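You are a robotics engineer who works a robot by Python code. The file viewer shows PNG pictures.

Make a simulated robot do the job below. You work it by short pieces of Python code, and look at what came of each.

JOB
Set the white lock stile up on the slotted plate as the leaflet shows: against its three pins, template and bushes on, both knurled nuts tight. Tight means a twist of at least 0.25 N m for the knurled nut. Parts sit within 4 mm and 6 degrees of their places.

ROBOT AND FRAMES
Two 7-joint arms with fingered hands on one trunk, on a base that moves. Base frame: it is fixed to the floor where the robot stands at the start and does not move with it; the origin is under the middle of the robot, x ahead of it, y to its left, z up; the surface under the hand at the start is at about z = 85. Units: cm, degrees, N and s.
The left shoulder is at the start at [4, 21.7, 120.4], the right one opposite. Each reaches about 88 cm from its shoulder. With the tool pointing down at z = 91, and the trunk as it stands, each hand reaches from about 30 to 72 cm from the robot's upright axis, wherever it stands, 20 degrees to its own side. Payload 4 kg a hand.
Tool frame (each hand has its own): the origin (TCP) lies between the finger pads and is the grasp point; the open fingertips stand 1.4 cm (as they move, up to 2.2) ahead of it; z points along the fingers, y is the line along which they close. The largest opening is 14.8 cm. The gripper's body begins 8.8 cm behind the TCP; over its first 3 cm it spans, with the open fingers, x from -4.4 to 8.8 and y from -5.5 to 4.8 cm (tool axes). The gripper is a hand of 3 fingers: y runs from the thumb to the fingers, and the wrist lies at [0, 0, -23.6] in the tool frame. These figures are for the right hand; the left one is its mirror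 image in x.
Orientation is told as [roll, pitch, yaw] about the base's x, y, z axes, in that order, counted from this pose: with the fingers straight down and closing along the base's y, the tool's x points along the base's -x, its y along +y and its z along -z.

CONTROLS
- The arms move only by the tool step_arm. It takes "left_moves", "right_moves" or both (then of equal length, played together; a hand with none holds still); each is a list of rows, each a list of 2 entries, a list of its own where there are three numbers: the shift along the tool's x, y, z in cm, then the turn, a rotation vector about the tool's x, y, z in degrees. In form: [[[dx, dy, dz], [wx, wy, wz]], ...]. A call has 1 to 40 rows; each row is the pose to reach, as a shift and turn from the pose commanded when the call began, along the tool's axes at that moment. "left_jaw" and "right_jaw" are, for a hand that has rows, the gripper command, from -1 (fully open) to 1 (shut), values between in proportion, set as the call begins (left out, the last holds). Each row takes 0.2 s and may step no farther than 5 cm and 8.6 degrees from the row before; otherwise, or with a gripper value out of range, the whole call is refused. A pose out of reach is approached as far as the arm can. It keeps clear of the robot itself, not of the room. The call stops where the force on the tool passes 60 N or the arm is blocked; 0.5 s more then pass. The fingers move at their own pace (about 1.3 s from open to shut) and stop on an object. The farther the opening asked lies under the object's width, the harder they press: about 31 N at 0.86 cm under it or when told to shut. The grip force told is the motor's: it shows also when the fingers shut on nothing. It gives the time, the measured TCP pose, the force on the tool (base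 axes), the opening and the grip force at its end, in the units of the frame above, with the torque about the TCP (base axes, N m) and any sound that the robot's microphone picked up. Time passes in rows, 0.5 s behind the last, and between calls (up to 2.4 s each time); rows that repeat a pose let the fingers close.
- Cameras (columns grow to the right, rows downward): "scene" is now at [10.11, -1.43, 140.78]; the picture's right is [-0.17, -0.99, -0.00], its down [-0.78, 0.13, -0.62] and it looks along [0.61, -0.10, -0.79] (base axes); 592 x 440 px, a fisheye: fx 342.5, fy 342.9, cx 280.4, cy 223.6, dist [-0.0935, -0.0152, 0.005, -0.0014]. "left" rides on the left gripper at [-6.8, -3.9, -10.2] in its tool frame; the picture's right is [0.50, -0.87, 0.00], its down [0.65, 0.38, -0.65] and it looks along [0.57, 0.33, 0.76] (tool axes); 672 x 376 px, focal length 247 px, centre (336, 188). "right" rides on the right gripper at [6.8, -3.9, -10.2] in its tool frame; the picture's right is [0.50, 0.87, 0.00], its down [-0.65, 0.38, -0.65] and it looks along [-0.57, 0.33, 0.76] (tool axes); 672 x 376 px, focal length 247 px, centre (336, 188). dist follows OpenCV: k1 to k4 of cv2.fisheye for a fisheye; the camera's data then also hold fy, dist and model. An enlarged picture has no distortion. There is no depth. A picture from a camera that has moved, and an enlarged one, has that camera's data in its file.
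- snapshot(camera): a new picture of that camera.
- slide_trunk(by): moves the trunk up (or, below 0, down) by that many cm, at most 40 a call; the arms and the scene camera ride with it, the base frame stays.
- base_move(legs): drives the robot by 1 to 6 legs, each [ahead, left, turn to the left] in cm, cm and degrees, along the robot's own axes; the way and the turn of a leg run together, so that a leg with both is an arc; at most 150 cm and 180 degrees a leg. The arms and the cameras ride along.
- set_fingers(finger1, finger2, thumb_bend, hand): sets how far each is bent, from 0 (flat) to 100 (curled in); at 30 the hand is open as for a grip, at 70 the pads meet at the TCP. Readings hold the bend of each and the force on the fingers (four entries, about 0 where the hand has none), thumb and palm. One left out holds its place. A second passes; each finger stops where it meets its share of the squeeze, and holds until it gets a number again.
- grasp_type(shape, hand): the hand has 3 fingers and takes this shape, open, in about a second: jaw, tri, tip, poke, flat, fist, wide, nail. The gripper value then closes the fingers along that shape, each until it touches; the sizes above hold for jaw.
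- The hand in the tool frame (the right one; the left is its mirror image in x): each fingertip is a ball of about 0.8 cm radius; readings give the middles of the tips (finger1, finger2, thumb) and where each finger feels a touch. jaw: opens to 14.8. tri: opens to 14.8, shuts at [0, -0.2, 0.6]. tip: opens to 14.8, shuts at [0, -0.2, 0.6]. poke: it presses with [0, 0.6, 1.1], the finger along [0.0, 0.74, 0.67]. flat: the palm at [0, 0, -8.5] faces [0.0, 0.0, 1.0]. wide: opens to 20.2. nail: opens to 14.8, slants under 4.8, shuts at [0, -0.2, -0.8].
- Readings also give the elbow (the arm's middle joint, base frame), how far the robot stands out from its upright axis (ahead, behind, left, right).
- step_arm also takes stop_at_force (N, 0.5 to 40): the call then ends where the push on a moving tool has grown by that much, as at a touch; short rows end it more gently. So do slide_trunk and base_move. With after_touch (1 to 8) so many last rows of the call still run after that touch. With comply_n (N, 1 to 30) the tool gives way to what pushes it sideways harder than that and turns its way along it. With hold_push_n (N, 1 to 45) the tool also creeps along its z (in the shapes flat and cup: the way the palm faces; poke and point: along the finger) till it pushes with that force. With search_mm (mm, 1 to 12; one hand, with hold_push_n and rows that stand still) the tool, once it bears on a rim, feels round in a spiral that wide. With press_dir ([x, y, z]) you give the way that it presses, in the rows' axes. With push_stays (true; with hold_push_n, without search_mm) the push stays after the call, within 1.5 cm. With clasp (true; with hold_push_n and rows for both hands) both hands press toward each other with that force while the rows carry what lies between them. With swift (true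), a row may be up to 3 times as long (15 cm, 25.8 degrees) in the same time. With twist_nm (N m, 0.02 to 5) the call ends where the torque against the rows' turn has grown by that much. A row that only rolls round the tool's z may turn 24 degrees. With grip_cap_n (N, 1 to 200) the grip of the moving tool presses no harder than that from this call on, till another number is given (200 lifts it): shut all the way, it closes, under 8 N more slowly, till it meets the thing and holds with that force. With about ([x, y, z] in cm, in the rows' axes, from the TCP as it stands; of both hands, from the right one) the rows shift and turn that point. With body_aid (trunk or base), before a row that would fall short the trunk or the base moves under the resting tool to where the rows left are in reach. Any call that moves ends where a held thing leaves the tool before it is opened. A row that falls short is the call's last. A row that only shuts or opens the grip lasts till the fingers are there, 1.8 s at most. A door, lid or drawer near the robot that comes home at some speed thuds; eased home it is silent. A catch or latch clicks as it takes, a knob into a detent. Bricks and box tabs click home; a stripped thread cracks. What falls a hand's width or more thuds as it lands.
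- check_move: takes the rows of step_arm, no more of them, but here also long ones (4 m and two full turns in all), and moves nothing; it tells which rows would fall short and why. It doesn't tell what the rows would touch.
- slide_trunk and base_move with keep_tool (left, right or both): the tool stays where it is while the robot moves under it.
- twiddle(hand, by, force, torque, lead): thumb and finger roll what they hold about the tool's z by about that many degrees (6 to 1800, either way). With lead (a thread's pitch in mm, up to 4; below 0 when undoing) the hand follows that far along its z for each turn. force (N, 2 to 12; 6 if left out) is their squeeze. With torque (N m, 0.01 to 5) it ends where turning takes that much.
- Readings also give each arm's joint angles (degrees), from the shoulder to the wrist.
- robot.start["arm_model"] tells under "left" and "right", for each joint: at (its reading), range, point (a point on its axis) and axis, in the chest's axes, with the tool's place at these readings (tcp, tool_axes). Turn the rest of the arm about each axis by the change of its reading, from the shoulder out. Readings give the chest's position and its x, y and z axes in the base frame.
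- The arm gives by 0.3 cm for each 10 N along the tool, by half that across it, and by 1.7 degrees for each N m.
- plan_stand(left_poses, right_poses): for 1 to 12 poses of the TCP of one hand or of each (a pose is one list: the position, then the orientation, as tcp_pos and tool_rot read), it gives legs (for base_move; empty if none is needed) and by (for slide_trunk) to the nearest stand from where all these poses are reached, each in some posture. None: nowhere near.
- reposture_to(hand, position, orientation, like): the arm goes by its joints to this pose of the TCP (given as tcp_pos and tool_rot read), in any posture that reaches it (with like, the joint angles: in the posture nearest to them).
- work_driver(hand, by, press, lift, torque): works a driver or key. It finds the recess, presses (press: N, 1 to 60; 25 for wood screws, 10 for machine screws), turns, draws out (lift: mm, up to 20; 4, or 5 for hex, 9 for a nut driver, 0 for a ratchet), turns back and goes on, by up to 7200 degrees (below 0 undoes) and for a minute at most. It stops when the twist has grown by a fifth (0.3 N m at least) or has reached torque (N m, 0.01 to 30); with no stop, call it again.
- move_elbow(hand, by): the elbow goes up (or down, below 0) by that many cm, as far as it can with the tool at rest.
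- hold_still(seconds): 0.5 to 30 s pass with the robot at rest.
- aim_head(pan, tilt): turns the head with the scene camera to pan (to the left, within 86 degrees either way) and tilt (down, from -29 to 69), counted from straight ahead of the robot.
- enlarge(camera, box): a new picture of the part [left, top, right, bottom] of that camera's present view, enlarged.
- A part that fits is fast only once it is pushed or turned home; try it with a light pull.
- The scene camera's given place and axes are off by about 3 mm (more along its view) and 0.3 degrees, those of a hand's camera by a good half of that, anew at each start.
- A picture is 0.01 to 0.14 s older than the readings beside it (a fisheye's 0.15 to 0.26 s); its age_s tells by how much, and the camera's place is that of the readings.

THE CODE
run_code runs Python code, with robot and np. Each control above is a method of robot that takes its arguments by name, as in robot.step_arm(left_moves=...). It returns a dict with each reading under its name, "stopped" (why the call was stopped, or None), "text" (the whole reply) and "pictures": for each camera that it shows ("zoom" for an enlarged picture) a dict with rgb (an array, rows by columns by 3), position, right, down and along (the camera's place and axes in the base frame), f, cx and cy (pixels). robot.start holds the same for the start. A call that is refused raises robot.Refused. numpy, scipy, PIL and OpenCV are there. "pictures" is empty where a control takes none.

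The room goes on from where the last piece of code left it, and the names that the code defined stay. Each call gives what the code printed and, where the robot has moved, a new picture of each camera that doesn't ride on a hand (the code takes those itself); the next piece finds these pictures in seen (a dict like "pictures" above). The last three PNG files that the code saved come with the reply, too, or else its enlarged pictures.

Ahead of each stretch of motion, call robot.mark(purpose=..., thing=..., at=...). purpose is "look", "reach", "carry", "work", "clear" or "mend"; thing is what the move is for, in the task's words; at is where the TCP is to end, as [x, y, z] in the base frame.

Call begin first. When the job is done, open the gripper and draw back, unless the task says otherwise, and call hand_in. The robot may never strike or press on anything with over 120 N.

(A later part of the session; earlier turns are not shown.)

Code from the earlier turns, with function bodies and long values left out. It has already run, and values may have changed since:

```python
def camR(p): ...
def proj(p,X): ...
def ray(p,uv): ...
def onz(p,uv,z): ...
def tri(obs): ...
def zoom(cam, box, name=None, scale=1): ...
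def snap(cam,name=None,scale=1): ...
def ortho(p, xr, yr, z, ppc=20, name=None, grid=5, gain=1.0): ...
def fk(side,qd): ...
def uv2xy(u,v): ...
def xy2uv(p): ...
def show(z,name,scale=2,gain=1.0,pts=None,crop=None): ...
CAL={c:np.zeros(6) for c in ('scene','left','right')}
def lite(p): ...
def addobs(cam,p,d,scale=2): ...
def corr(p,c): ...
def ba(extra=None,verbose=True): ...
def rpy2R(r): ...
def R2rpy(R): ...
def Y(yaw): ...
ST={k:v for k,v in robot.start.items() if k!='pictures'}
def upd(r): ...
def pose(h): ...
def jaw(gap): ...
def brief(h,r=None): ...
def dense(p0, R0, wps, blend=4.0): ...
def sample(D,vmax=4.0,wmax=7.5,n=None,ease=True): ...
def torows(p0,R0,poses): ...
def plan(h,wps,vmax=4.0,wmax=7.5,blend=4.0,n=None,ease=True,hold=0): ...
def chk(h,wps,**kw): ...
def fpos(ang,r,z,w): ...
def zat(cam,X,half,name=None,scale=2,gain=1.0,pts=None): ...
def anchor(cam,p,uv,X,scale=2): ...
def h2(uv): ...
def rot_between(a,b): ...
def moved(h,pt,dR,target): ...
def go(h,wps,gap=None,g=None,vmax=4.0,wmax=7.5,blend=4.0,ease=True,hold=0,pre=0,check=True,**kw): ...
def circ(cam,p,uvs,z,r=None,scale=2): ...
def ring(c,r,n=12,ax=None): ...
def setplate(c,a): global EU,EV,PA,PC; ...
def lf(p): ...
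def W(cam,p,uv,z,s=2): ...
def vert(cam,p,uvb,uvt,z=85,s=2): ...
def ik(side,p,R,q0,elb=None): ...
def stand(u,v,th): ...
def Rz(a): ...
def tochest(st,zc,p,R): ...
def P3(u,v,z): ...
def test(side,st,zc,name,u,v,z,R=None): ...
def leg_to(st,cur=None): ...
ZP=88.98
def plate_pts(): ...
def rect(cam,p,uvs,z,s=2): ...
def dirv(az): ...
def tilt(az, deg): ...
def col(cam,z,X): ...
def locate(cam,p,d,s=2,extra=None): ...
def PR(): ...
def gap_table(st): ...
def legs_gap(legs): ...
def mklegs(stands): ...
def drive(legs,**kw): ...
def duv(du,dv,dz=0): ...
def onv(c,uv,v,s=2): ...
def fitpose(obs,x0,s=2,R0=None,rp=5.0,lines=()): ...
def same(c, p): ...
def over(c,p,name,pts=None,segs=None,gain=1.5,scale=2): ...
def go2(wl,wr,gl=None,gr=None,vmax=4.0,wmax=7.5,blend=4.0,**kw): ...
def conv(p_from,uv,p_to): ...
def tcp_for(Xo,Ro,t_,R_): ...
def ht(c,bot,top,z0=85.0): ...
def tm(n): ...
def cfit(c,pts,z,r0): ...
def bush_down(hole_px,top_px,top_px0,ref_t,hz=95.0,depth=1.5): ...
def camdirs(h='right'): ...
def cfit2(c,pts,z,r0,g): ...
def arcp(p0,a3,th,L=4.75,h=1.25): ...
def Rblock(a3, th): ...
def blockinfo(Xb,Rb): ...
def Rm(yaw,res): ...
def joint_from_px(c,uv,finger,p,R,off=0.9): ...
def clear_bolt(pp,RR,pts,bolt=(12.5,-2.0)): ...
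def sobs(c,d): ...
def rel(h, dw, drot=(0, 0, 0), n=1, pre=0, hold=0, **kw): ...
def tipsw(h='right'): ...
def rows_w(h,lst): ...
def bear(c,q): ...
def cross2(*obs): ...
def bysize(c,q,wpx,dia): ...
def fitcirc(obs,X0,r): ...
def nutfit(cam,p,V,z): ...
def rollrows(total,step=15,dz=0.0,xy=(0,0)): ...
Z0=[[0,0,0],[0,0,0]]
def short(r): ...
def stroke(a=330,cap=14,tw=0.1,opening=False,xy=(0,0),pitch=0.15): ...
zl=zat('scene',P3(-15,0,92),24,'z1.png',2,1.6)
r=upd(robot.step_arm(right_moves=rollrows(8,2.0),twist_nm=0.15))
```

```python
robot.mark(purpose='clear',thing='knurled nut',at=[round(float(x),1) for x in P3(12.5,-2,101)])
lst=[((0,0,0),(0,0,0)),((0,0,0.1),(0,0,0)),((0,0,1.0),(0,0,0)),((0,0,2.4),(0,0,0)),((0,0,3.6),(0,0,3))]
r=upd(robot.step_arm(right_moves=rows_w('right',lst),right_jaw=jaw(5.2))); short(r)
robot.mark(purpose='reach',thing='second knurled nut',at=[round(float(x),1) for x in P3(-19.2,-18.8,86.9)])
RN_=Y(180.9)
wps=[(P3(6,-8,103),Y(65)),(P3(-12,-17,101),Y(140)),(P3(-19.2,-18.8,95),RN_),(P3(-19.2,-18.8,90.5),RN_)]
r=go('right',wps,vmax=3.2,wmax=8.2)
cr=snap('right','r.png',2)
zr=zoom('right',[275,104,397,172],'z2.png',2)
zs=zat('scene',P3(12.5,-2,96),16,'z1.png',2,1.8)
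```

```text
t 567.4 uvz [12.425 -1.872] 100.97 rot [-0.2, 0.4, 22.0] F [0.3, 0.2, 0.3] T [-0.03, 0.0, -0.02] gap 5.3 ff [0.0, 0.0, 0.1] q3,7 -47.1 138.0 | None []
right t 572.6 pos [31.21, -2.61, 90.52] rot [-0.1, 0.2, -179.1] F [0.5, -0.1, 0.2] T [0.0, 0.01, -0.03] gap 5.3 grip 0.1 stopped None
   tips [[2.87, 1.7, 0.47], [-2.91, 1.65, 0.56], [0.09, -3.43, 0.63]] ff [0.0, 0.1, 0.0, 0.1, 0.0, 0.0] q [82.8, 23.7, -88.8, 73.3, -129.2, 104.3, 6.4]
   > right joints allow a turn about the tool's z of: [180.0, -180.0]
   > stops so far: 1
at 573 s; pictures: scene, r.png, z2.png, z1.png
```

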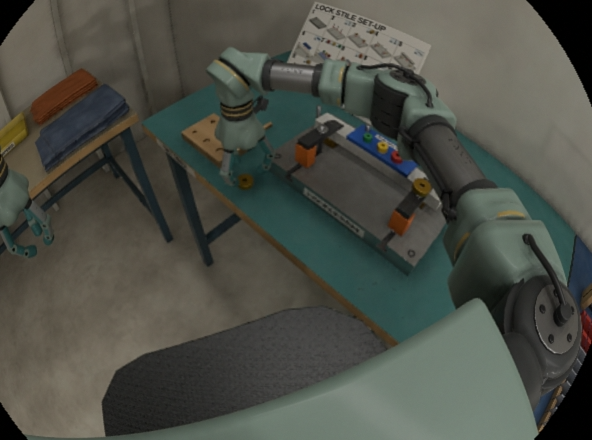

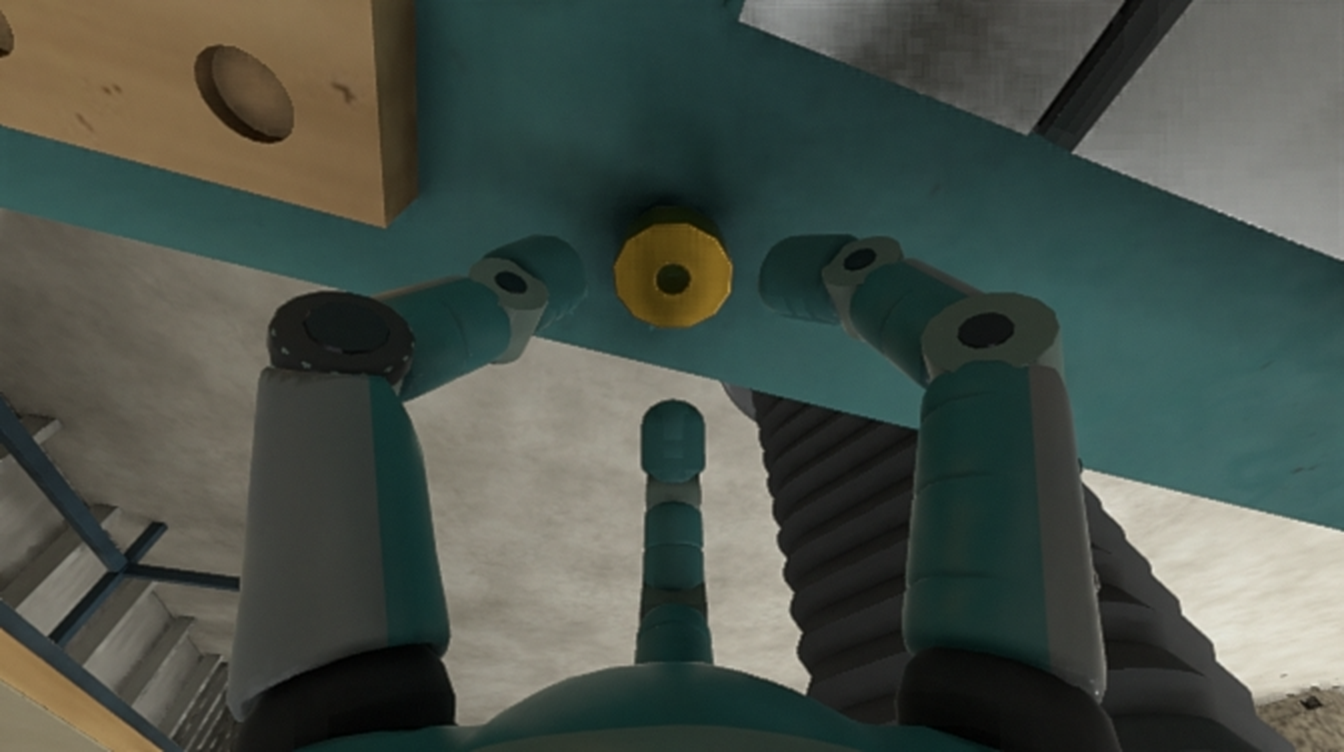

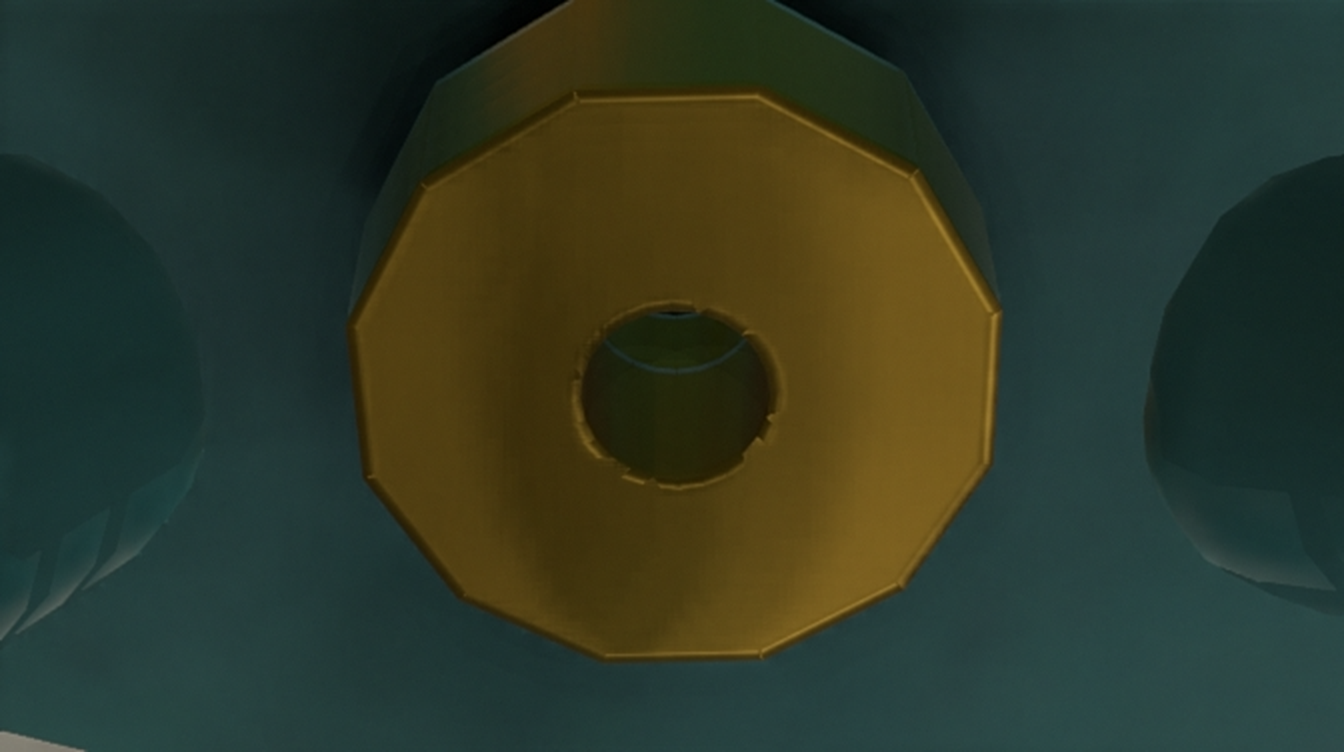

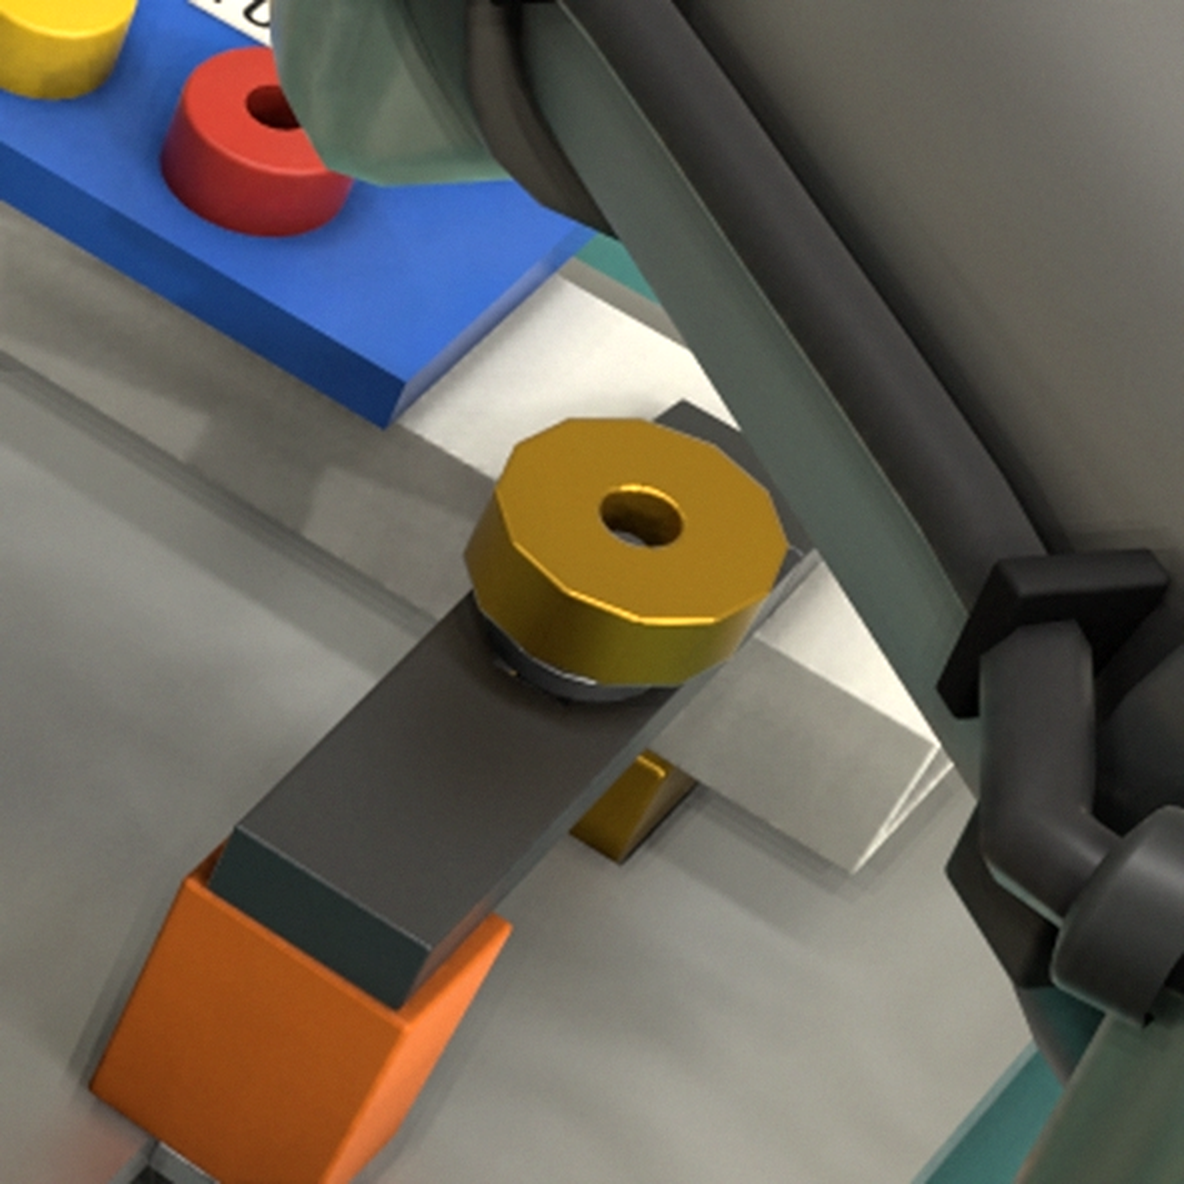

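```python
c=corr(zr,CAL['right'])
VH=[(574,91),(760,88),(918,170),(1002,311),(992,467),(905,588),(763,659),(602,661),(460,598),(364,477),(347,324),(419,184)]
Xn,nn=fitcirc([(c,q,1.92,0) for q in VH],P3(-19.2,-18.8,86.8),1.92)
f,rt=camdirs(); tg=Xn+0.06*f; tg[2]=np.clip(Xn[2]+0.13,86.8,87.0); print(xy2uv(tg),tg[2])
r=go('right',[(tg+np.array([0,0,1.8]),RN_),(tg,RN_)],vmax=1.0,blend=1.0,stop_at_force=2.5)
zr=zoom('right',[275,130,397,198],'z2.png',2)
if r['stopped'] is None:
    r=rel('right',(0,0,0),hold=1,g=1,grip_cap_n=14); print(tipsw())
zr2=zoom('right',[275,130,397,198],'z3.png',2)
```

```text
[-19.129 -18.898] 86.81 normal(u,v) deg [-0.1 -0.5] [ 0.002 -0.004  0.002  0.002 -0.001 -0.002  0.003 -0.001  0.    -0.    -0.     0.   ]
[-19.147 -18.841] 86.94230819744074
right t 575.2 pos [31.39, -2.71, 86.78] rot [0.0, 0.2, -179.1] F [0.1, -0.1, -0.3] T [0.0, -0.01, -0.01] gap 5.3 grip 0.1 stopped None
   tips [[2.87, 1.7, 0.47], [-2.91, 1.65, 0.56], [0.09, -3.43, 0.63]] ff [0.0, 0.0, 0.0, 0.0, 0.0, 0.1] q [79.2, 23.3, -89.0, 71.5, -130.0, 100.8, 6.9]
   > right joints allow a turn about the tool's z of: [180.0, -180.0]
   > stops so far: 1
right t 576.8 pos [31.42, -2.72, 86.74] rot [0.1, 0.4, -179.2] F [-1.4, -0.1, 0.4] T [0.02, 0.04, 0.0] gap 3.57 grip 8.0 stopped None
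   tips [[1.95, 1.12, 0.57], [-2.24, 1.34, 0.55], [0.01, -2.69, 0.57]] ff [3.0, 2.7, 0.0, 0.0, 2.6, 0.0] q [79.2, 23.3, -89.1, 71.5, -130.0, 100.8, 6.8]
   > right_mean force: [-0.1, -0.04, 0.12]
   > right_touch: [[1.36, 0.77, 0.67], [-1.68, 0.97, 0.63], [0.02, -1.88, 0.56]]
   > right joints allow a turn about the tool's z of: [180.0, -180.0]
   > stops so far: 1
   uv [-19.098 -18.758]
[[-17.58 -17.09  86.19]
 [-18.27 -21.23  86.18]
 [-21.72 -18.16  86.17]]
at 577 s; pictures: scene, z2.png, z3.png
```

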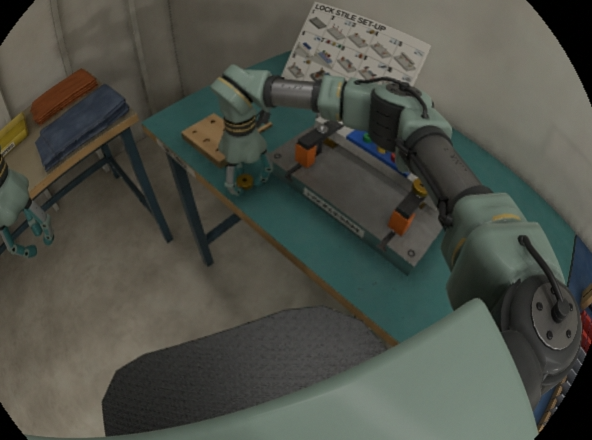

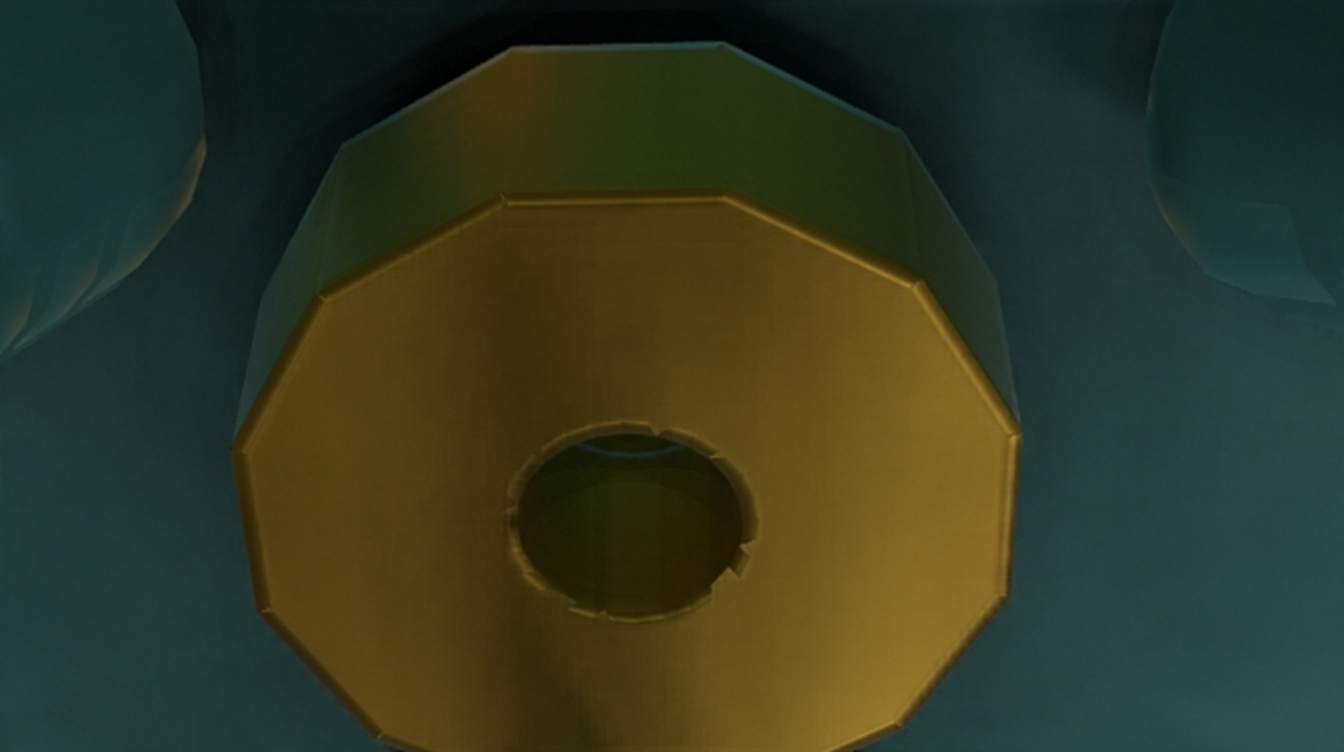

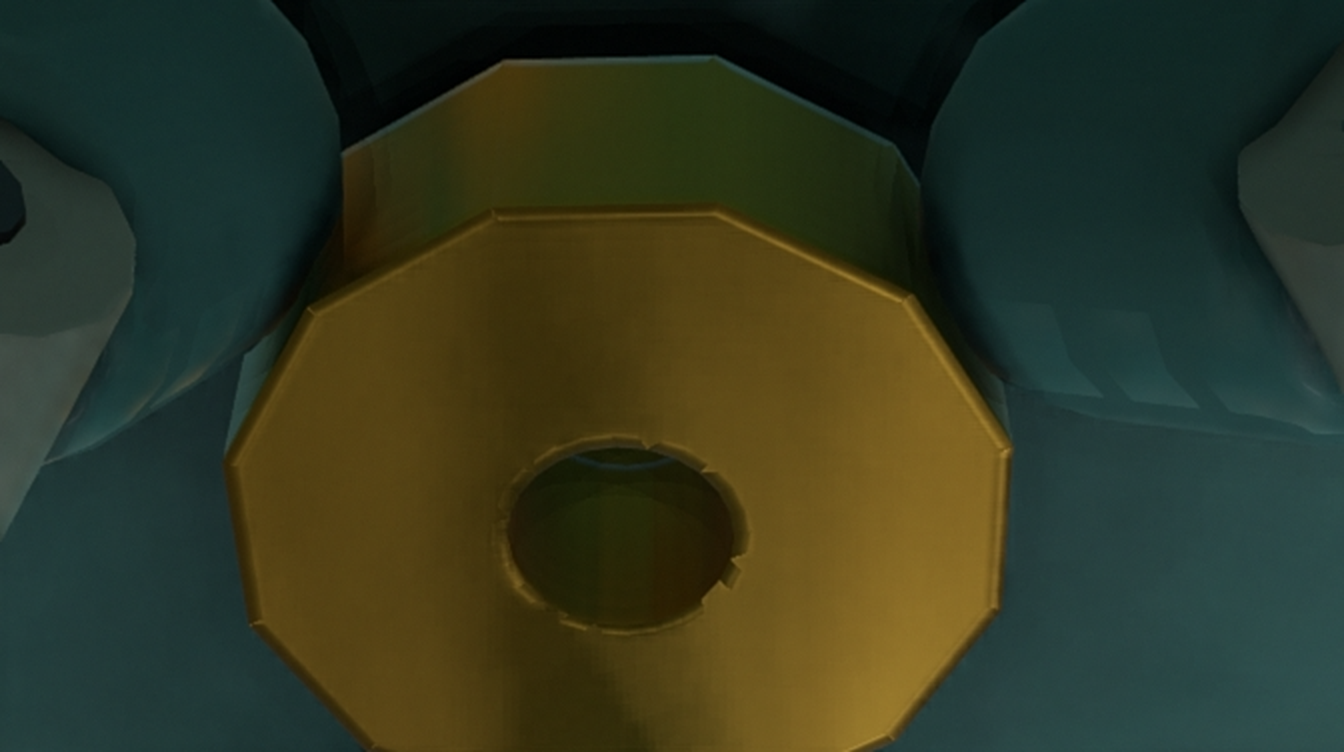

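```python
robot.mark(purpose='carry',thing='second knurled nut',at=[round(float(x),1) for x in P3(-12.5,-2,98.1)])
p,R=pose('right'); RB_=Y(260)
wps=[(p+np.array([0,0,5.0]),R),(P3(-18,-16,99.5),Y(215)),(P3(-13,-3.5,102.3),RB_),(P3(-12.45,-2.0,100.0),RB_)]
r=go('right',wps,g=1,grip_cap_n=14,vmax=2.8,wmax=7.5,blend=3.0,pre=2)
zr=zoom('right',[266,112,406,190],'z2.png',2)
zs=zat('scene',P3(-12.5,-2,98),16,'z1.png',2,1.8)
zr3=zoom('right',[266,135,406,213],'z3.png',2)
```

```text
right t 581.8 pos [49.31, -5.3, 100.08] rot [0.0, 0.0, -99.7] F [0.3, 1.0, -0.3] T [-0.01, 0.02, -0.02] gap 3.55 grip 14.4 stopped None
   tips [[1.77, 0.96, 0.56], [-2.09, 1.17, 0.47], [0.06, -2.55, 0.54]] ff [11.6, 11.5, 0.0, 0.1, 11.6, 0.1] q [99.5, 40.8, -102.3, 70.3, -114.2, 104.6, -94.4]
   > right_touch: [[1.29, 0.79, 0.49], [-1.67, 0.98, 0.42], [0.02, -2.0, 0.5]]
   > right joints allow a turn about the tool's z of: [290.0, -80.0]
   > stops so far: 1
at 582 s; pictures: scene, z2.png, z1.png, z3.png
```

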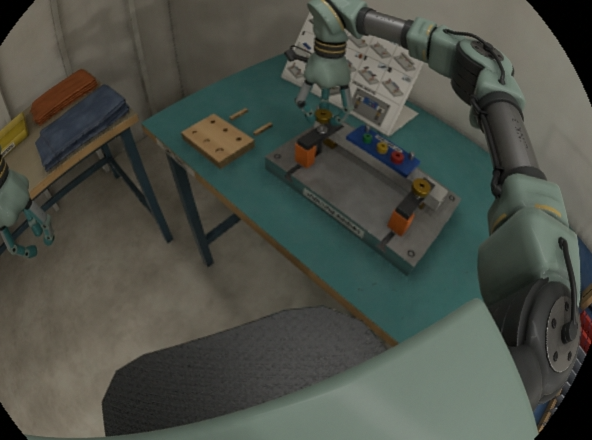

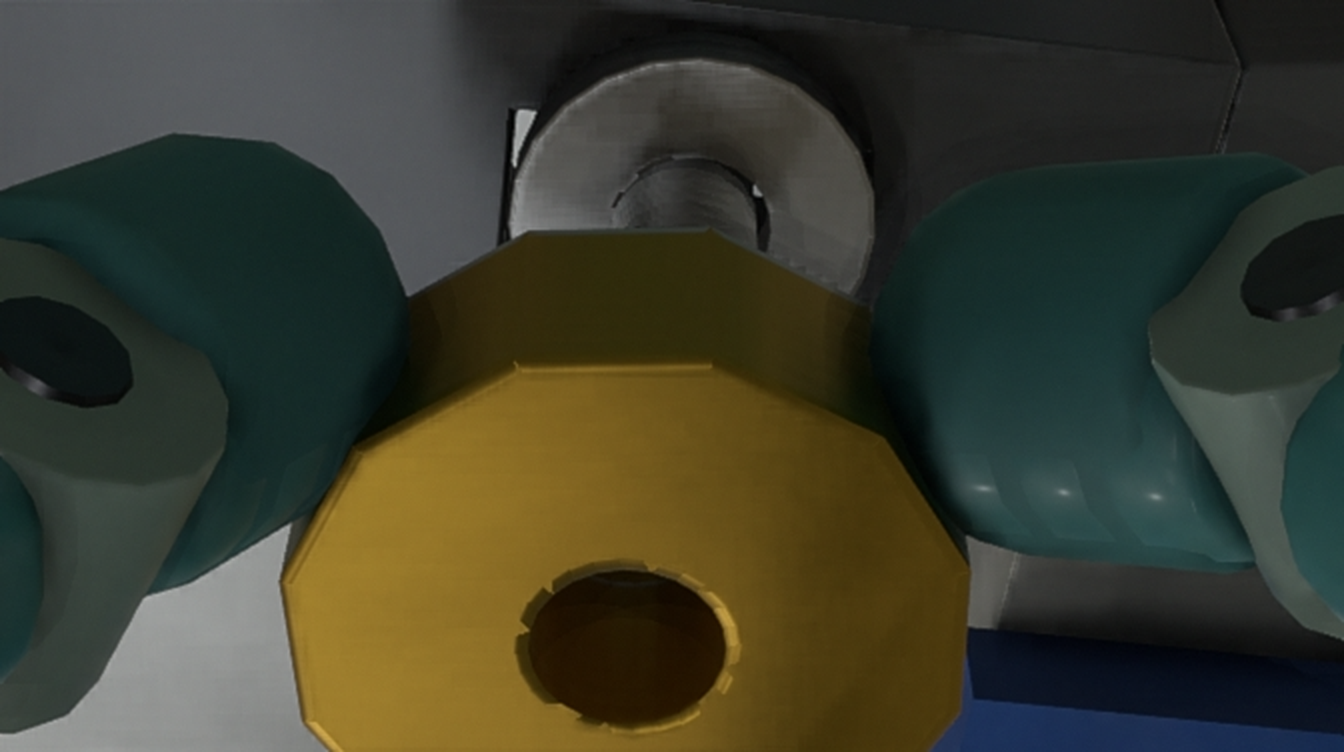

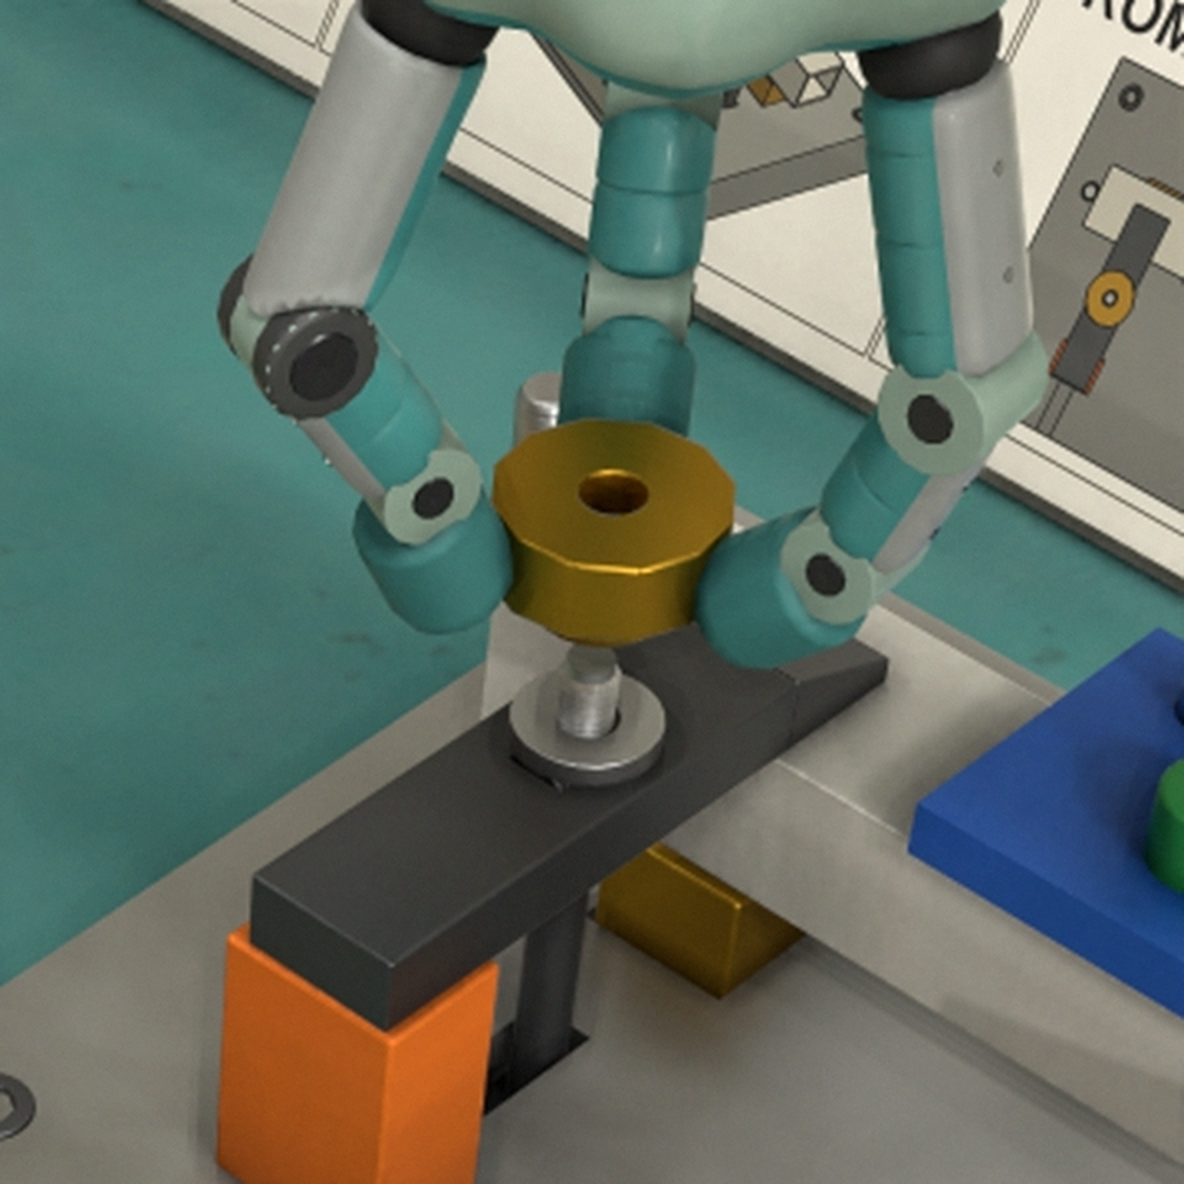

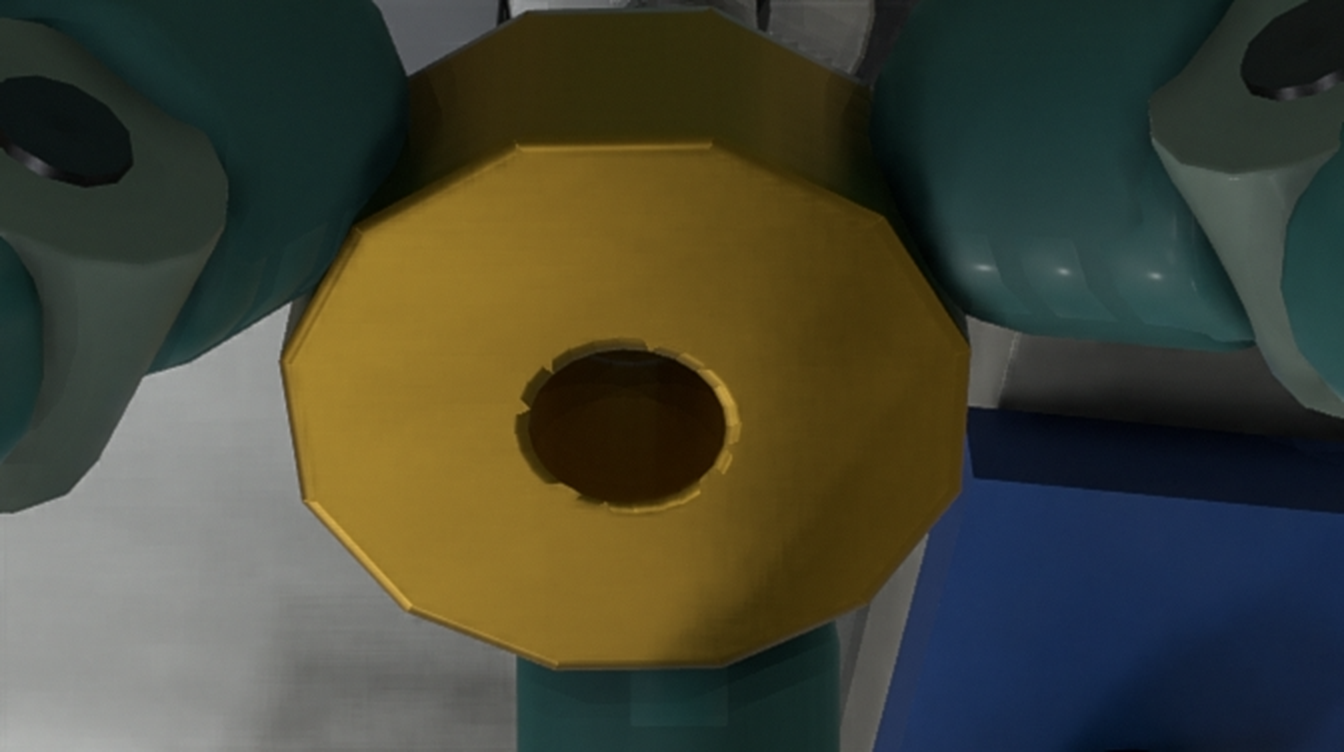

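```python
chz=corr(zr,CAL['right']); ch3=corr(zr3,CAL['right']); csz=corr(zs,CAL['scene'])
B=cross2((chz,(685,222)),(csz,(594,660))); Nc=cross2((chz,(627,645)),(csz,(614,492)))
print('bolt',xy2uv(B),'nut',xy2uv(Nc),'tcp',xy2uv(ST['right_tcp_pos']))
VH=[(515,142),(713,141),(884,214),(971,350),(960,491),(869,604),(725,666),(556,669),(407,610),(303,502),(280,361),(353,228)]
Xt,e=tri([(chz,h2((627,645))),(csz,h2((614,492)))]); print(Xt,e)
Xn,nn=fitcirc([(ch3,q,1.92,0) for q in VH],Xt,1.92)
VS=[(581,421),(640,423),(694,442),(726,473),(735,510),(712,545),(668,568),(608,572),(552,561),(509,533),(493,495),(499,460),(534,434)]
VS=[(581,421),(640,423),(694,442),(735,490),(728,531),(691,560),(634,572),(572,566),(520,541),(494,503),(497,464),(530,435)]
Xn2,nn2=fitcirc([(csz,q,1.91,0) for q in VS],Xt,1.91)
p,R=pose('right'); tn=R.T@(Xn-p); print('nut in tool',tn.round(2))
o,d=ray(csz,h2((594,660))); s=((B-o[:2])@d[:2])/(d[:2]@d[:2]); print('bolt top z',(o+s*d)[2])
o,d=ray(csz,h2((614,492))); s=((Nc-o[:2])@d[:2])/(d[:2]@d[:2]); print('nut top z',(o+s*d)[2])
```

```text
bolt [-12.516  -1.87 ] nut [-12.334  -2.164] tcp [-12.47   -1.943]
[ 49.127  -5.472 100.25 ] [0.007, 0.007]
[-12.218  -2.147] 100.12 normal(u,v) deg [0.6 0.1] [ 0.001 -0.016  0.019 -0.002 -0.009  0.003  0.003  0.005 -0.009  0.002  0.001  0.004]
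[-13.084  -1.138] 99.31 normal(u,v) deg [ 0.7 -0.3] [-0.01  -0.004  0.009 -0.004  0.001  0.004 -0.012  0.009  0.009 -0.022  0.011  0.009]
nut in tool [-0.31 -0.09 -0.04]
bolt top z 96.91983366695894
nut top z 100.26006575203822
at 582 s; pictures: none, as the robot has not moved
```

```python
d=(-0.18,0.29)
lst=[((d[0]*0.6,d[1]*0.6,-0.3),(0,0,0))]+[((d[0],d[1],-z_),(0,-0.4,0)) for z_ in (0.65,0.95,1.2,1.4,1.55,1.7,1.85,2.0,2.15)]
r=upd(robot.step_arm(right_moves=rows_w('right',lst),stop_at_force=2.5)); short(r)
zr=zoom('right',[266,120,406,198],'z2.png',2)
zs=zat('scene',P3(-12.5,-2,98),16,'z1.png',2,1.8)
```

```text
t 584.5 uvz [-12.735  -1.633] 98.1 rot [-0.3, -0.5, -100.0] F [-0.8, 0.2, -0.7] T [0.0, -0.02, 0.03] gap 3.54 ff [11.6, 12.2, 11.4] q3,7 -102.2 -94.9 | stopped in row 10 (right hand): the force on the tool changed by as much as was asked; the commanded pose now lies on the row's line, as far along as the tool got []
at 585 s; pictures: scene, z2.png, z1.png
```

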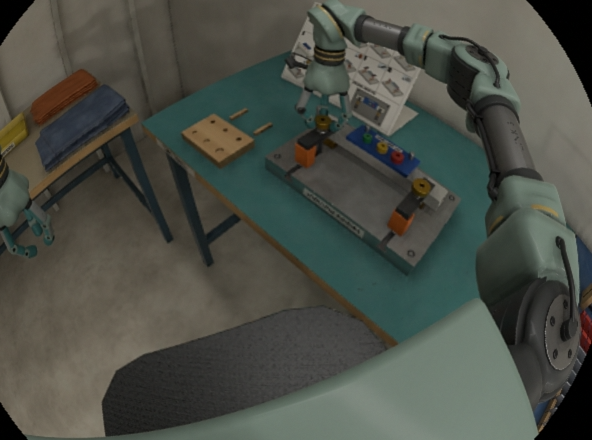

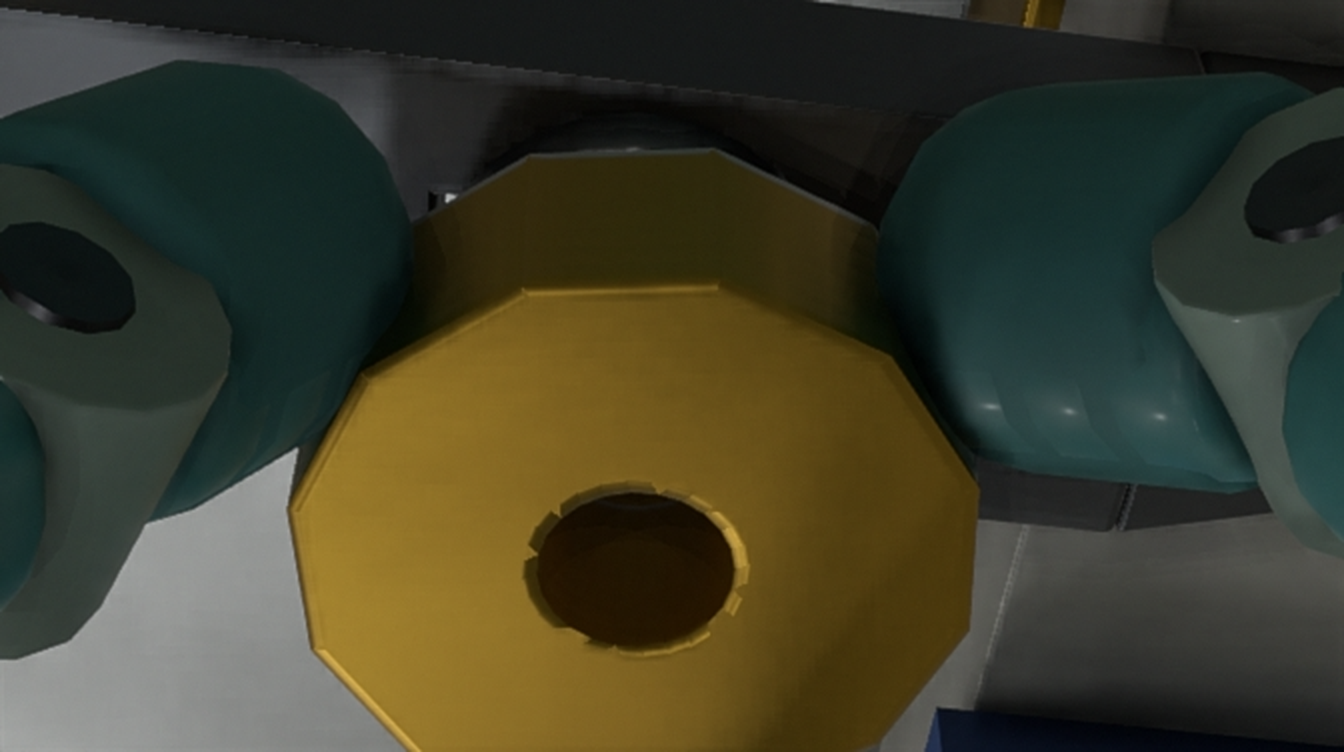

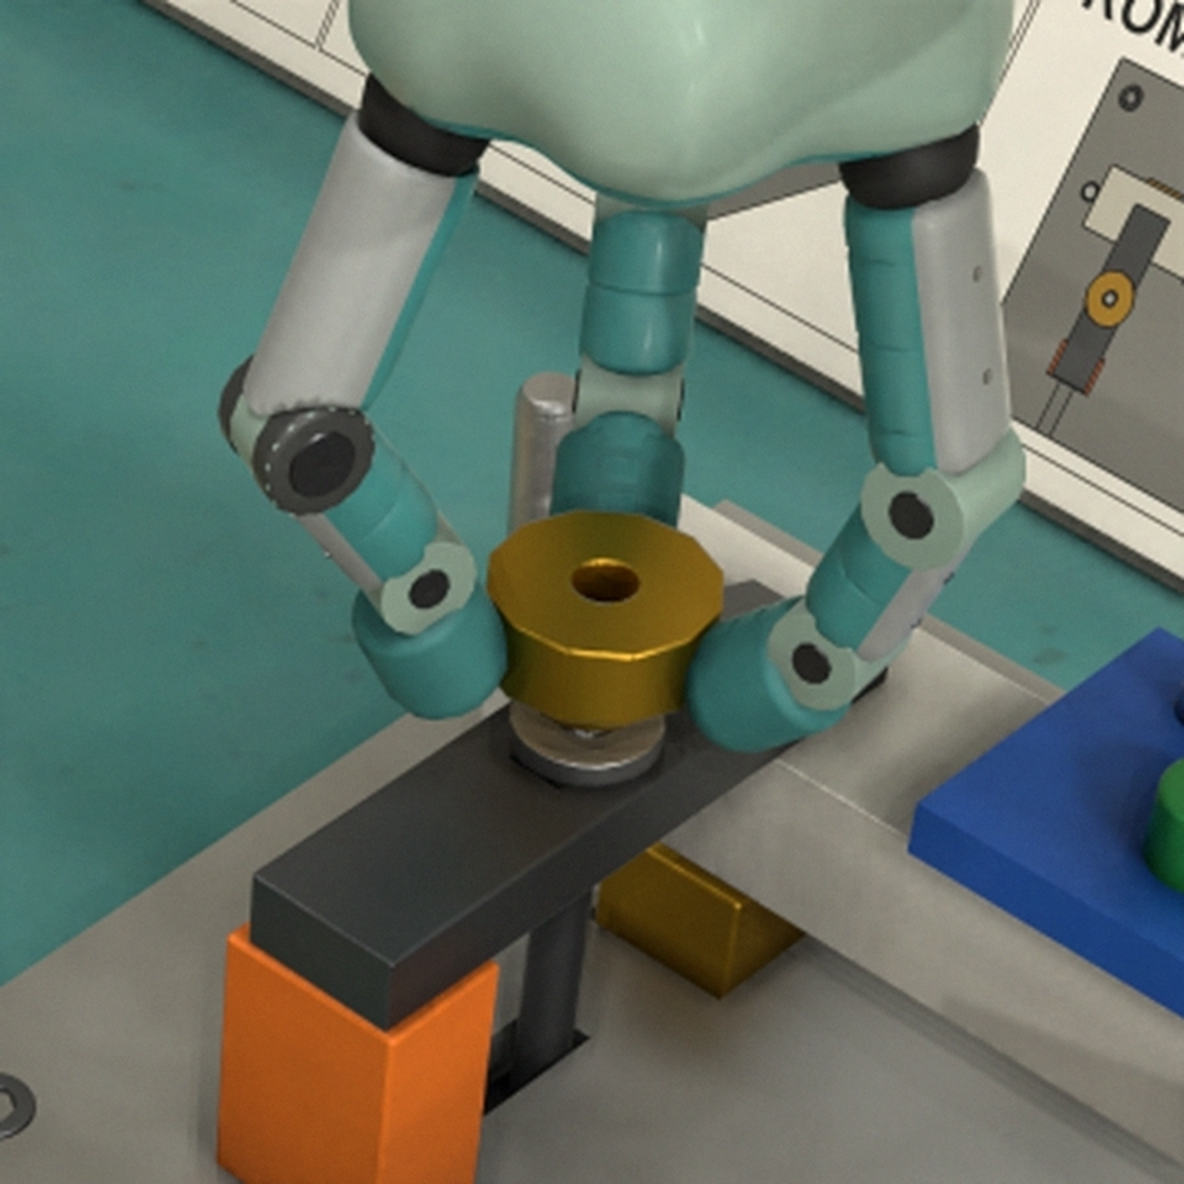

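```python
robot.mark(purpose='work',thing='second knurled nut',at=[round(float(x),1) for x in P3(-12.5,-2,97.4)])
ab=[-0.19,-0.15,0]
try:
    r=upd(robot.step_arm(right_moves=[Z0]*3+rollrows(240,14),hold_push_n=3,twist_nm=0.15,about=ab))
except robot.Refused as e:
    print('refused',e)
    r=upd(robot.step_arm(right_moves=[Z0]*3+rollrows(240,8.4),hold_push_n=3,twist_nm=0.15,about=ab))
short(r); print(ST['right_fingertips'])
zr=zoom('right',[266,120,406,198],'z2.png',2)
zs=zat('scene',P3(-12.5,-2,98),16,'z1.png',2,1.8)
```

```text
t 589.3 uvz [-12.594  -2.078] 97.98 rot [-0.1, 0.2, 19.9] F [-0.6, 1.5, 1.1] T [0.0, 0.06, 0.04] gap 3.51 ff [12.3, 12.5, 10.9] q3,7 -74.4 136.2 | None []
[[1.74, 0.99, 0.59], [-2.16, 1.21, 0.49], [0.06, -2.55, 0.54]]
at 589 s; pictures: scene, z2.png, z1.png
```

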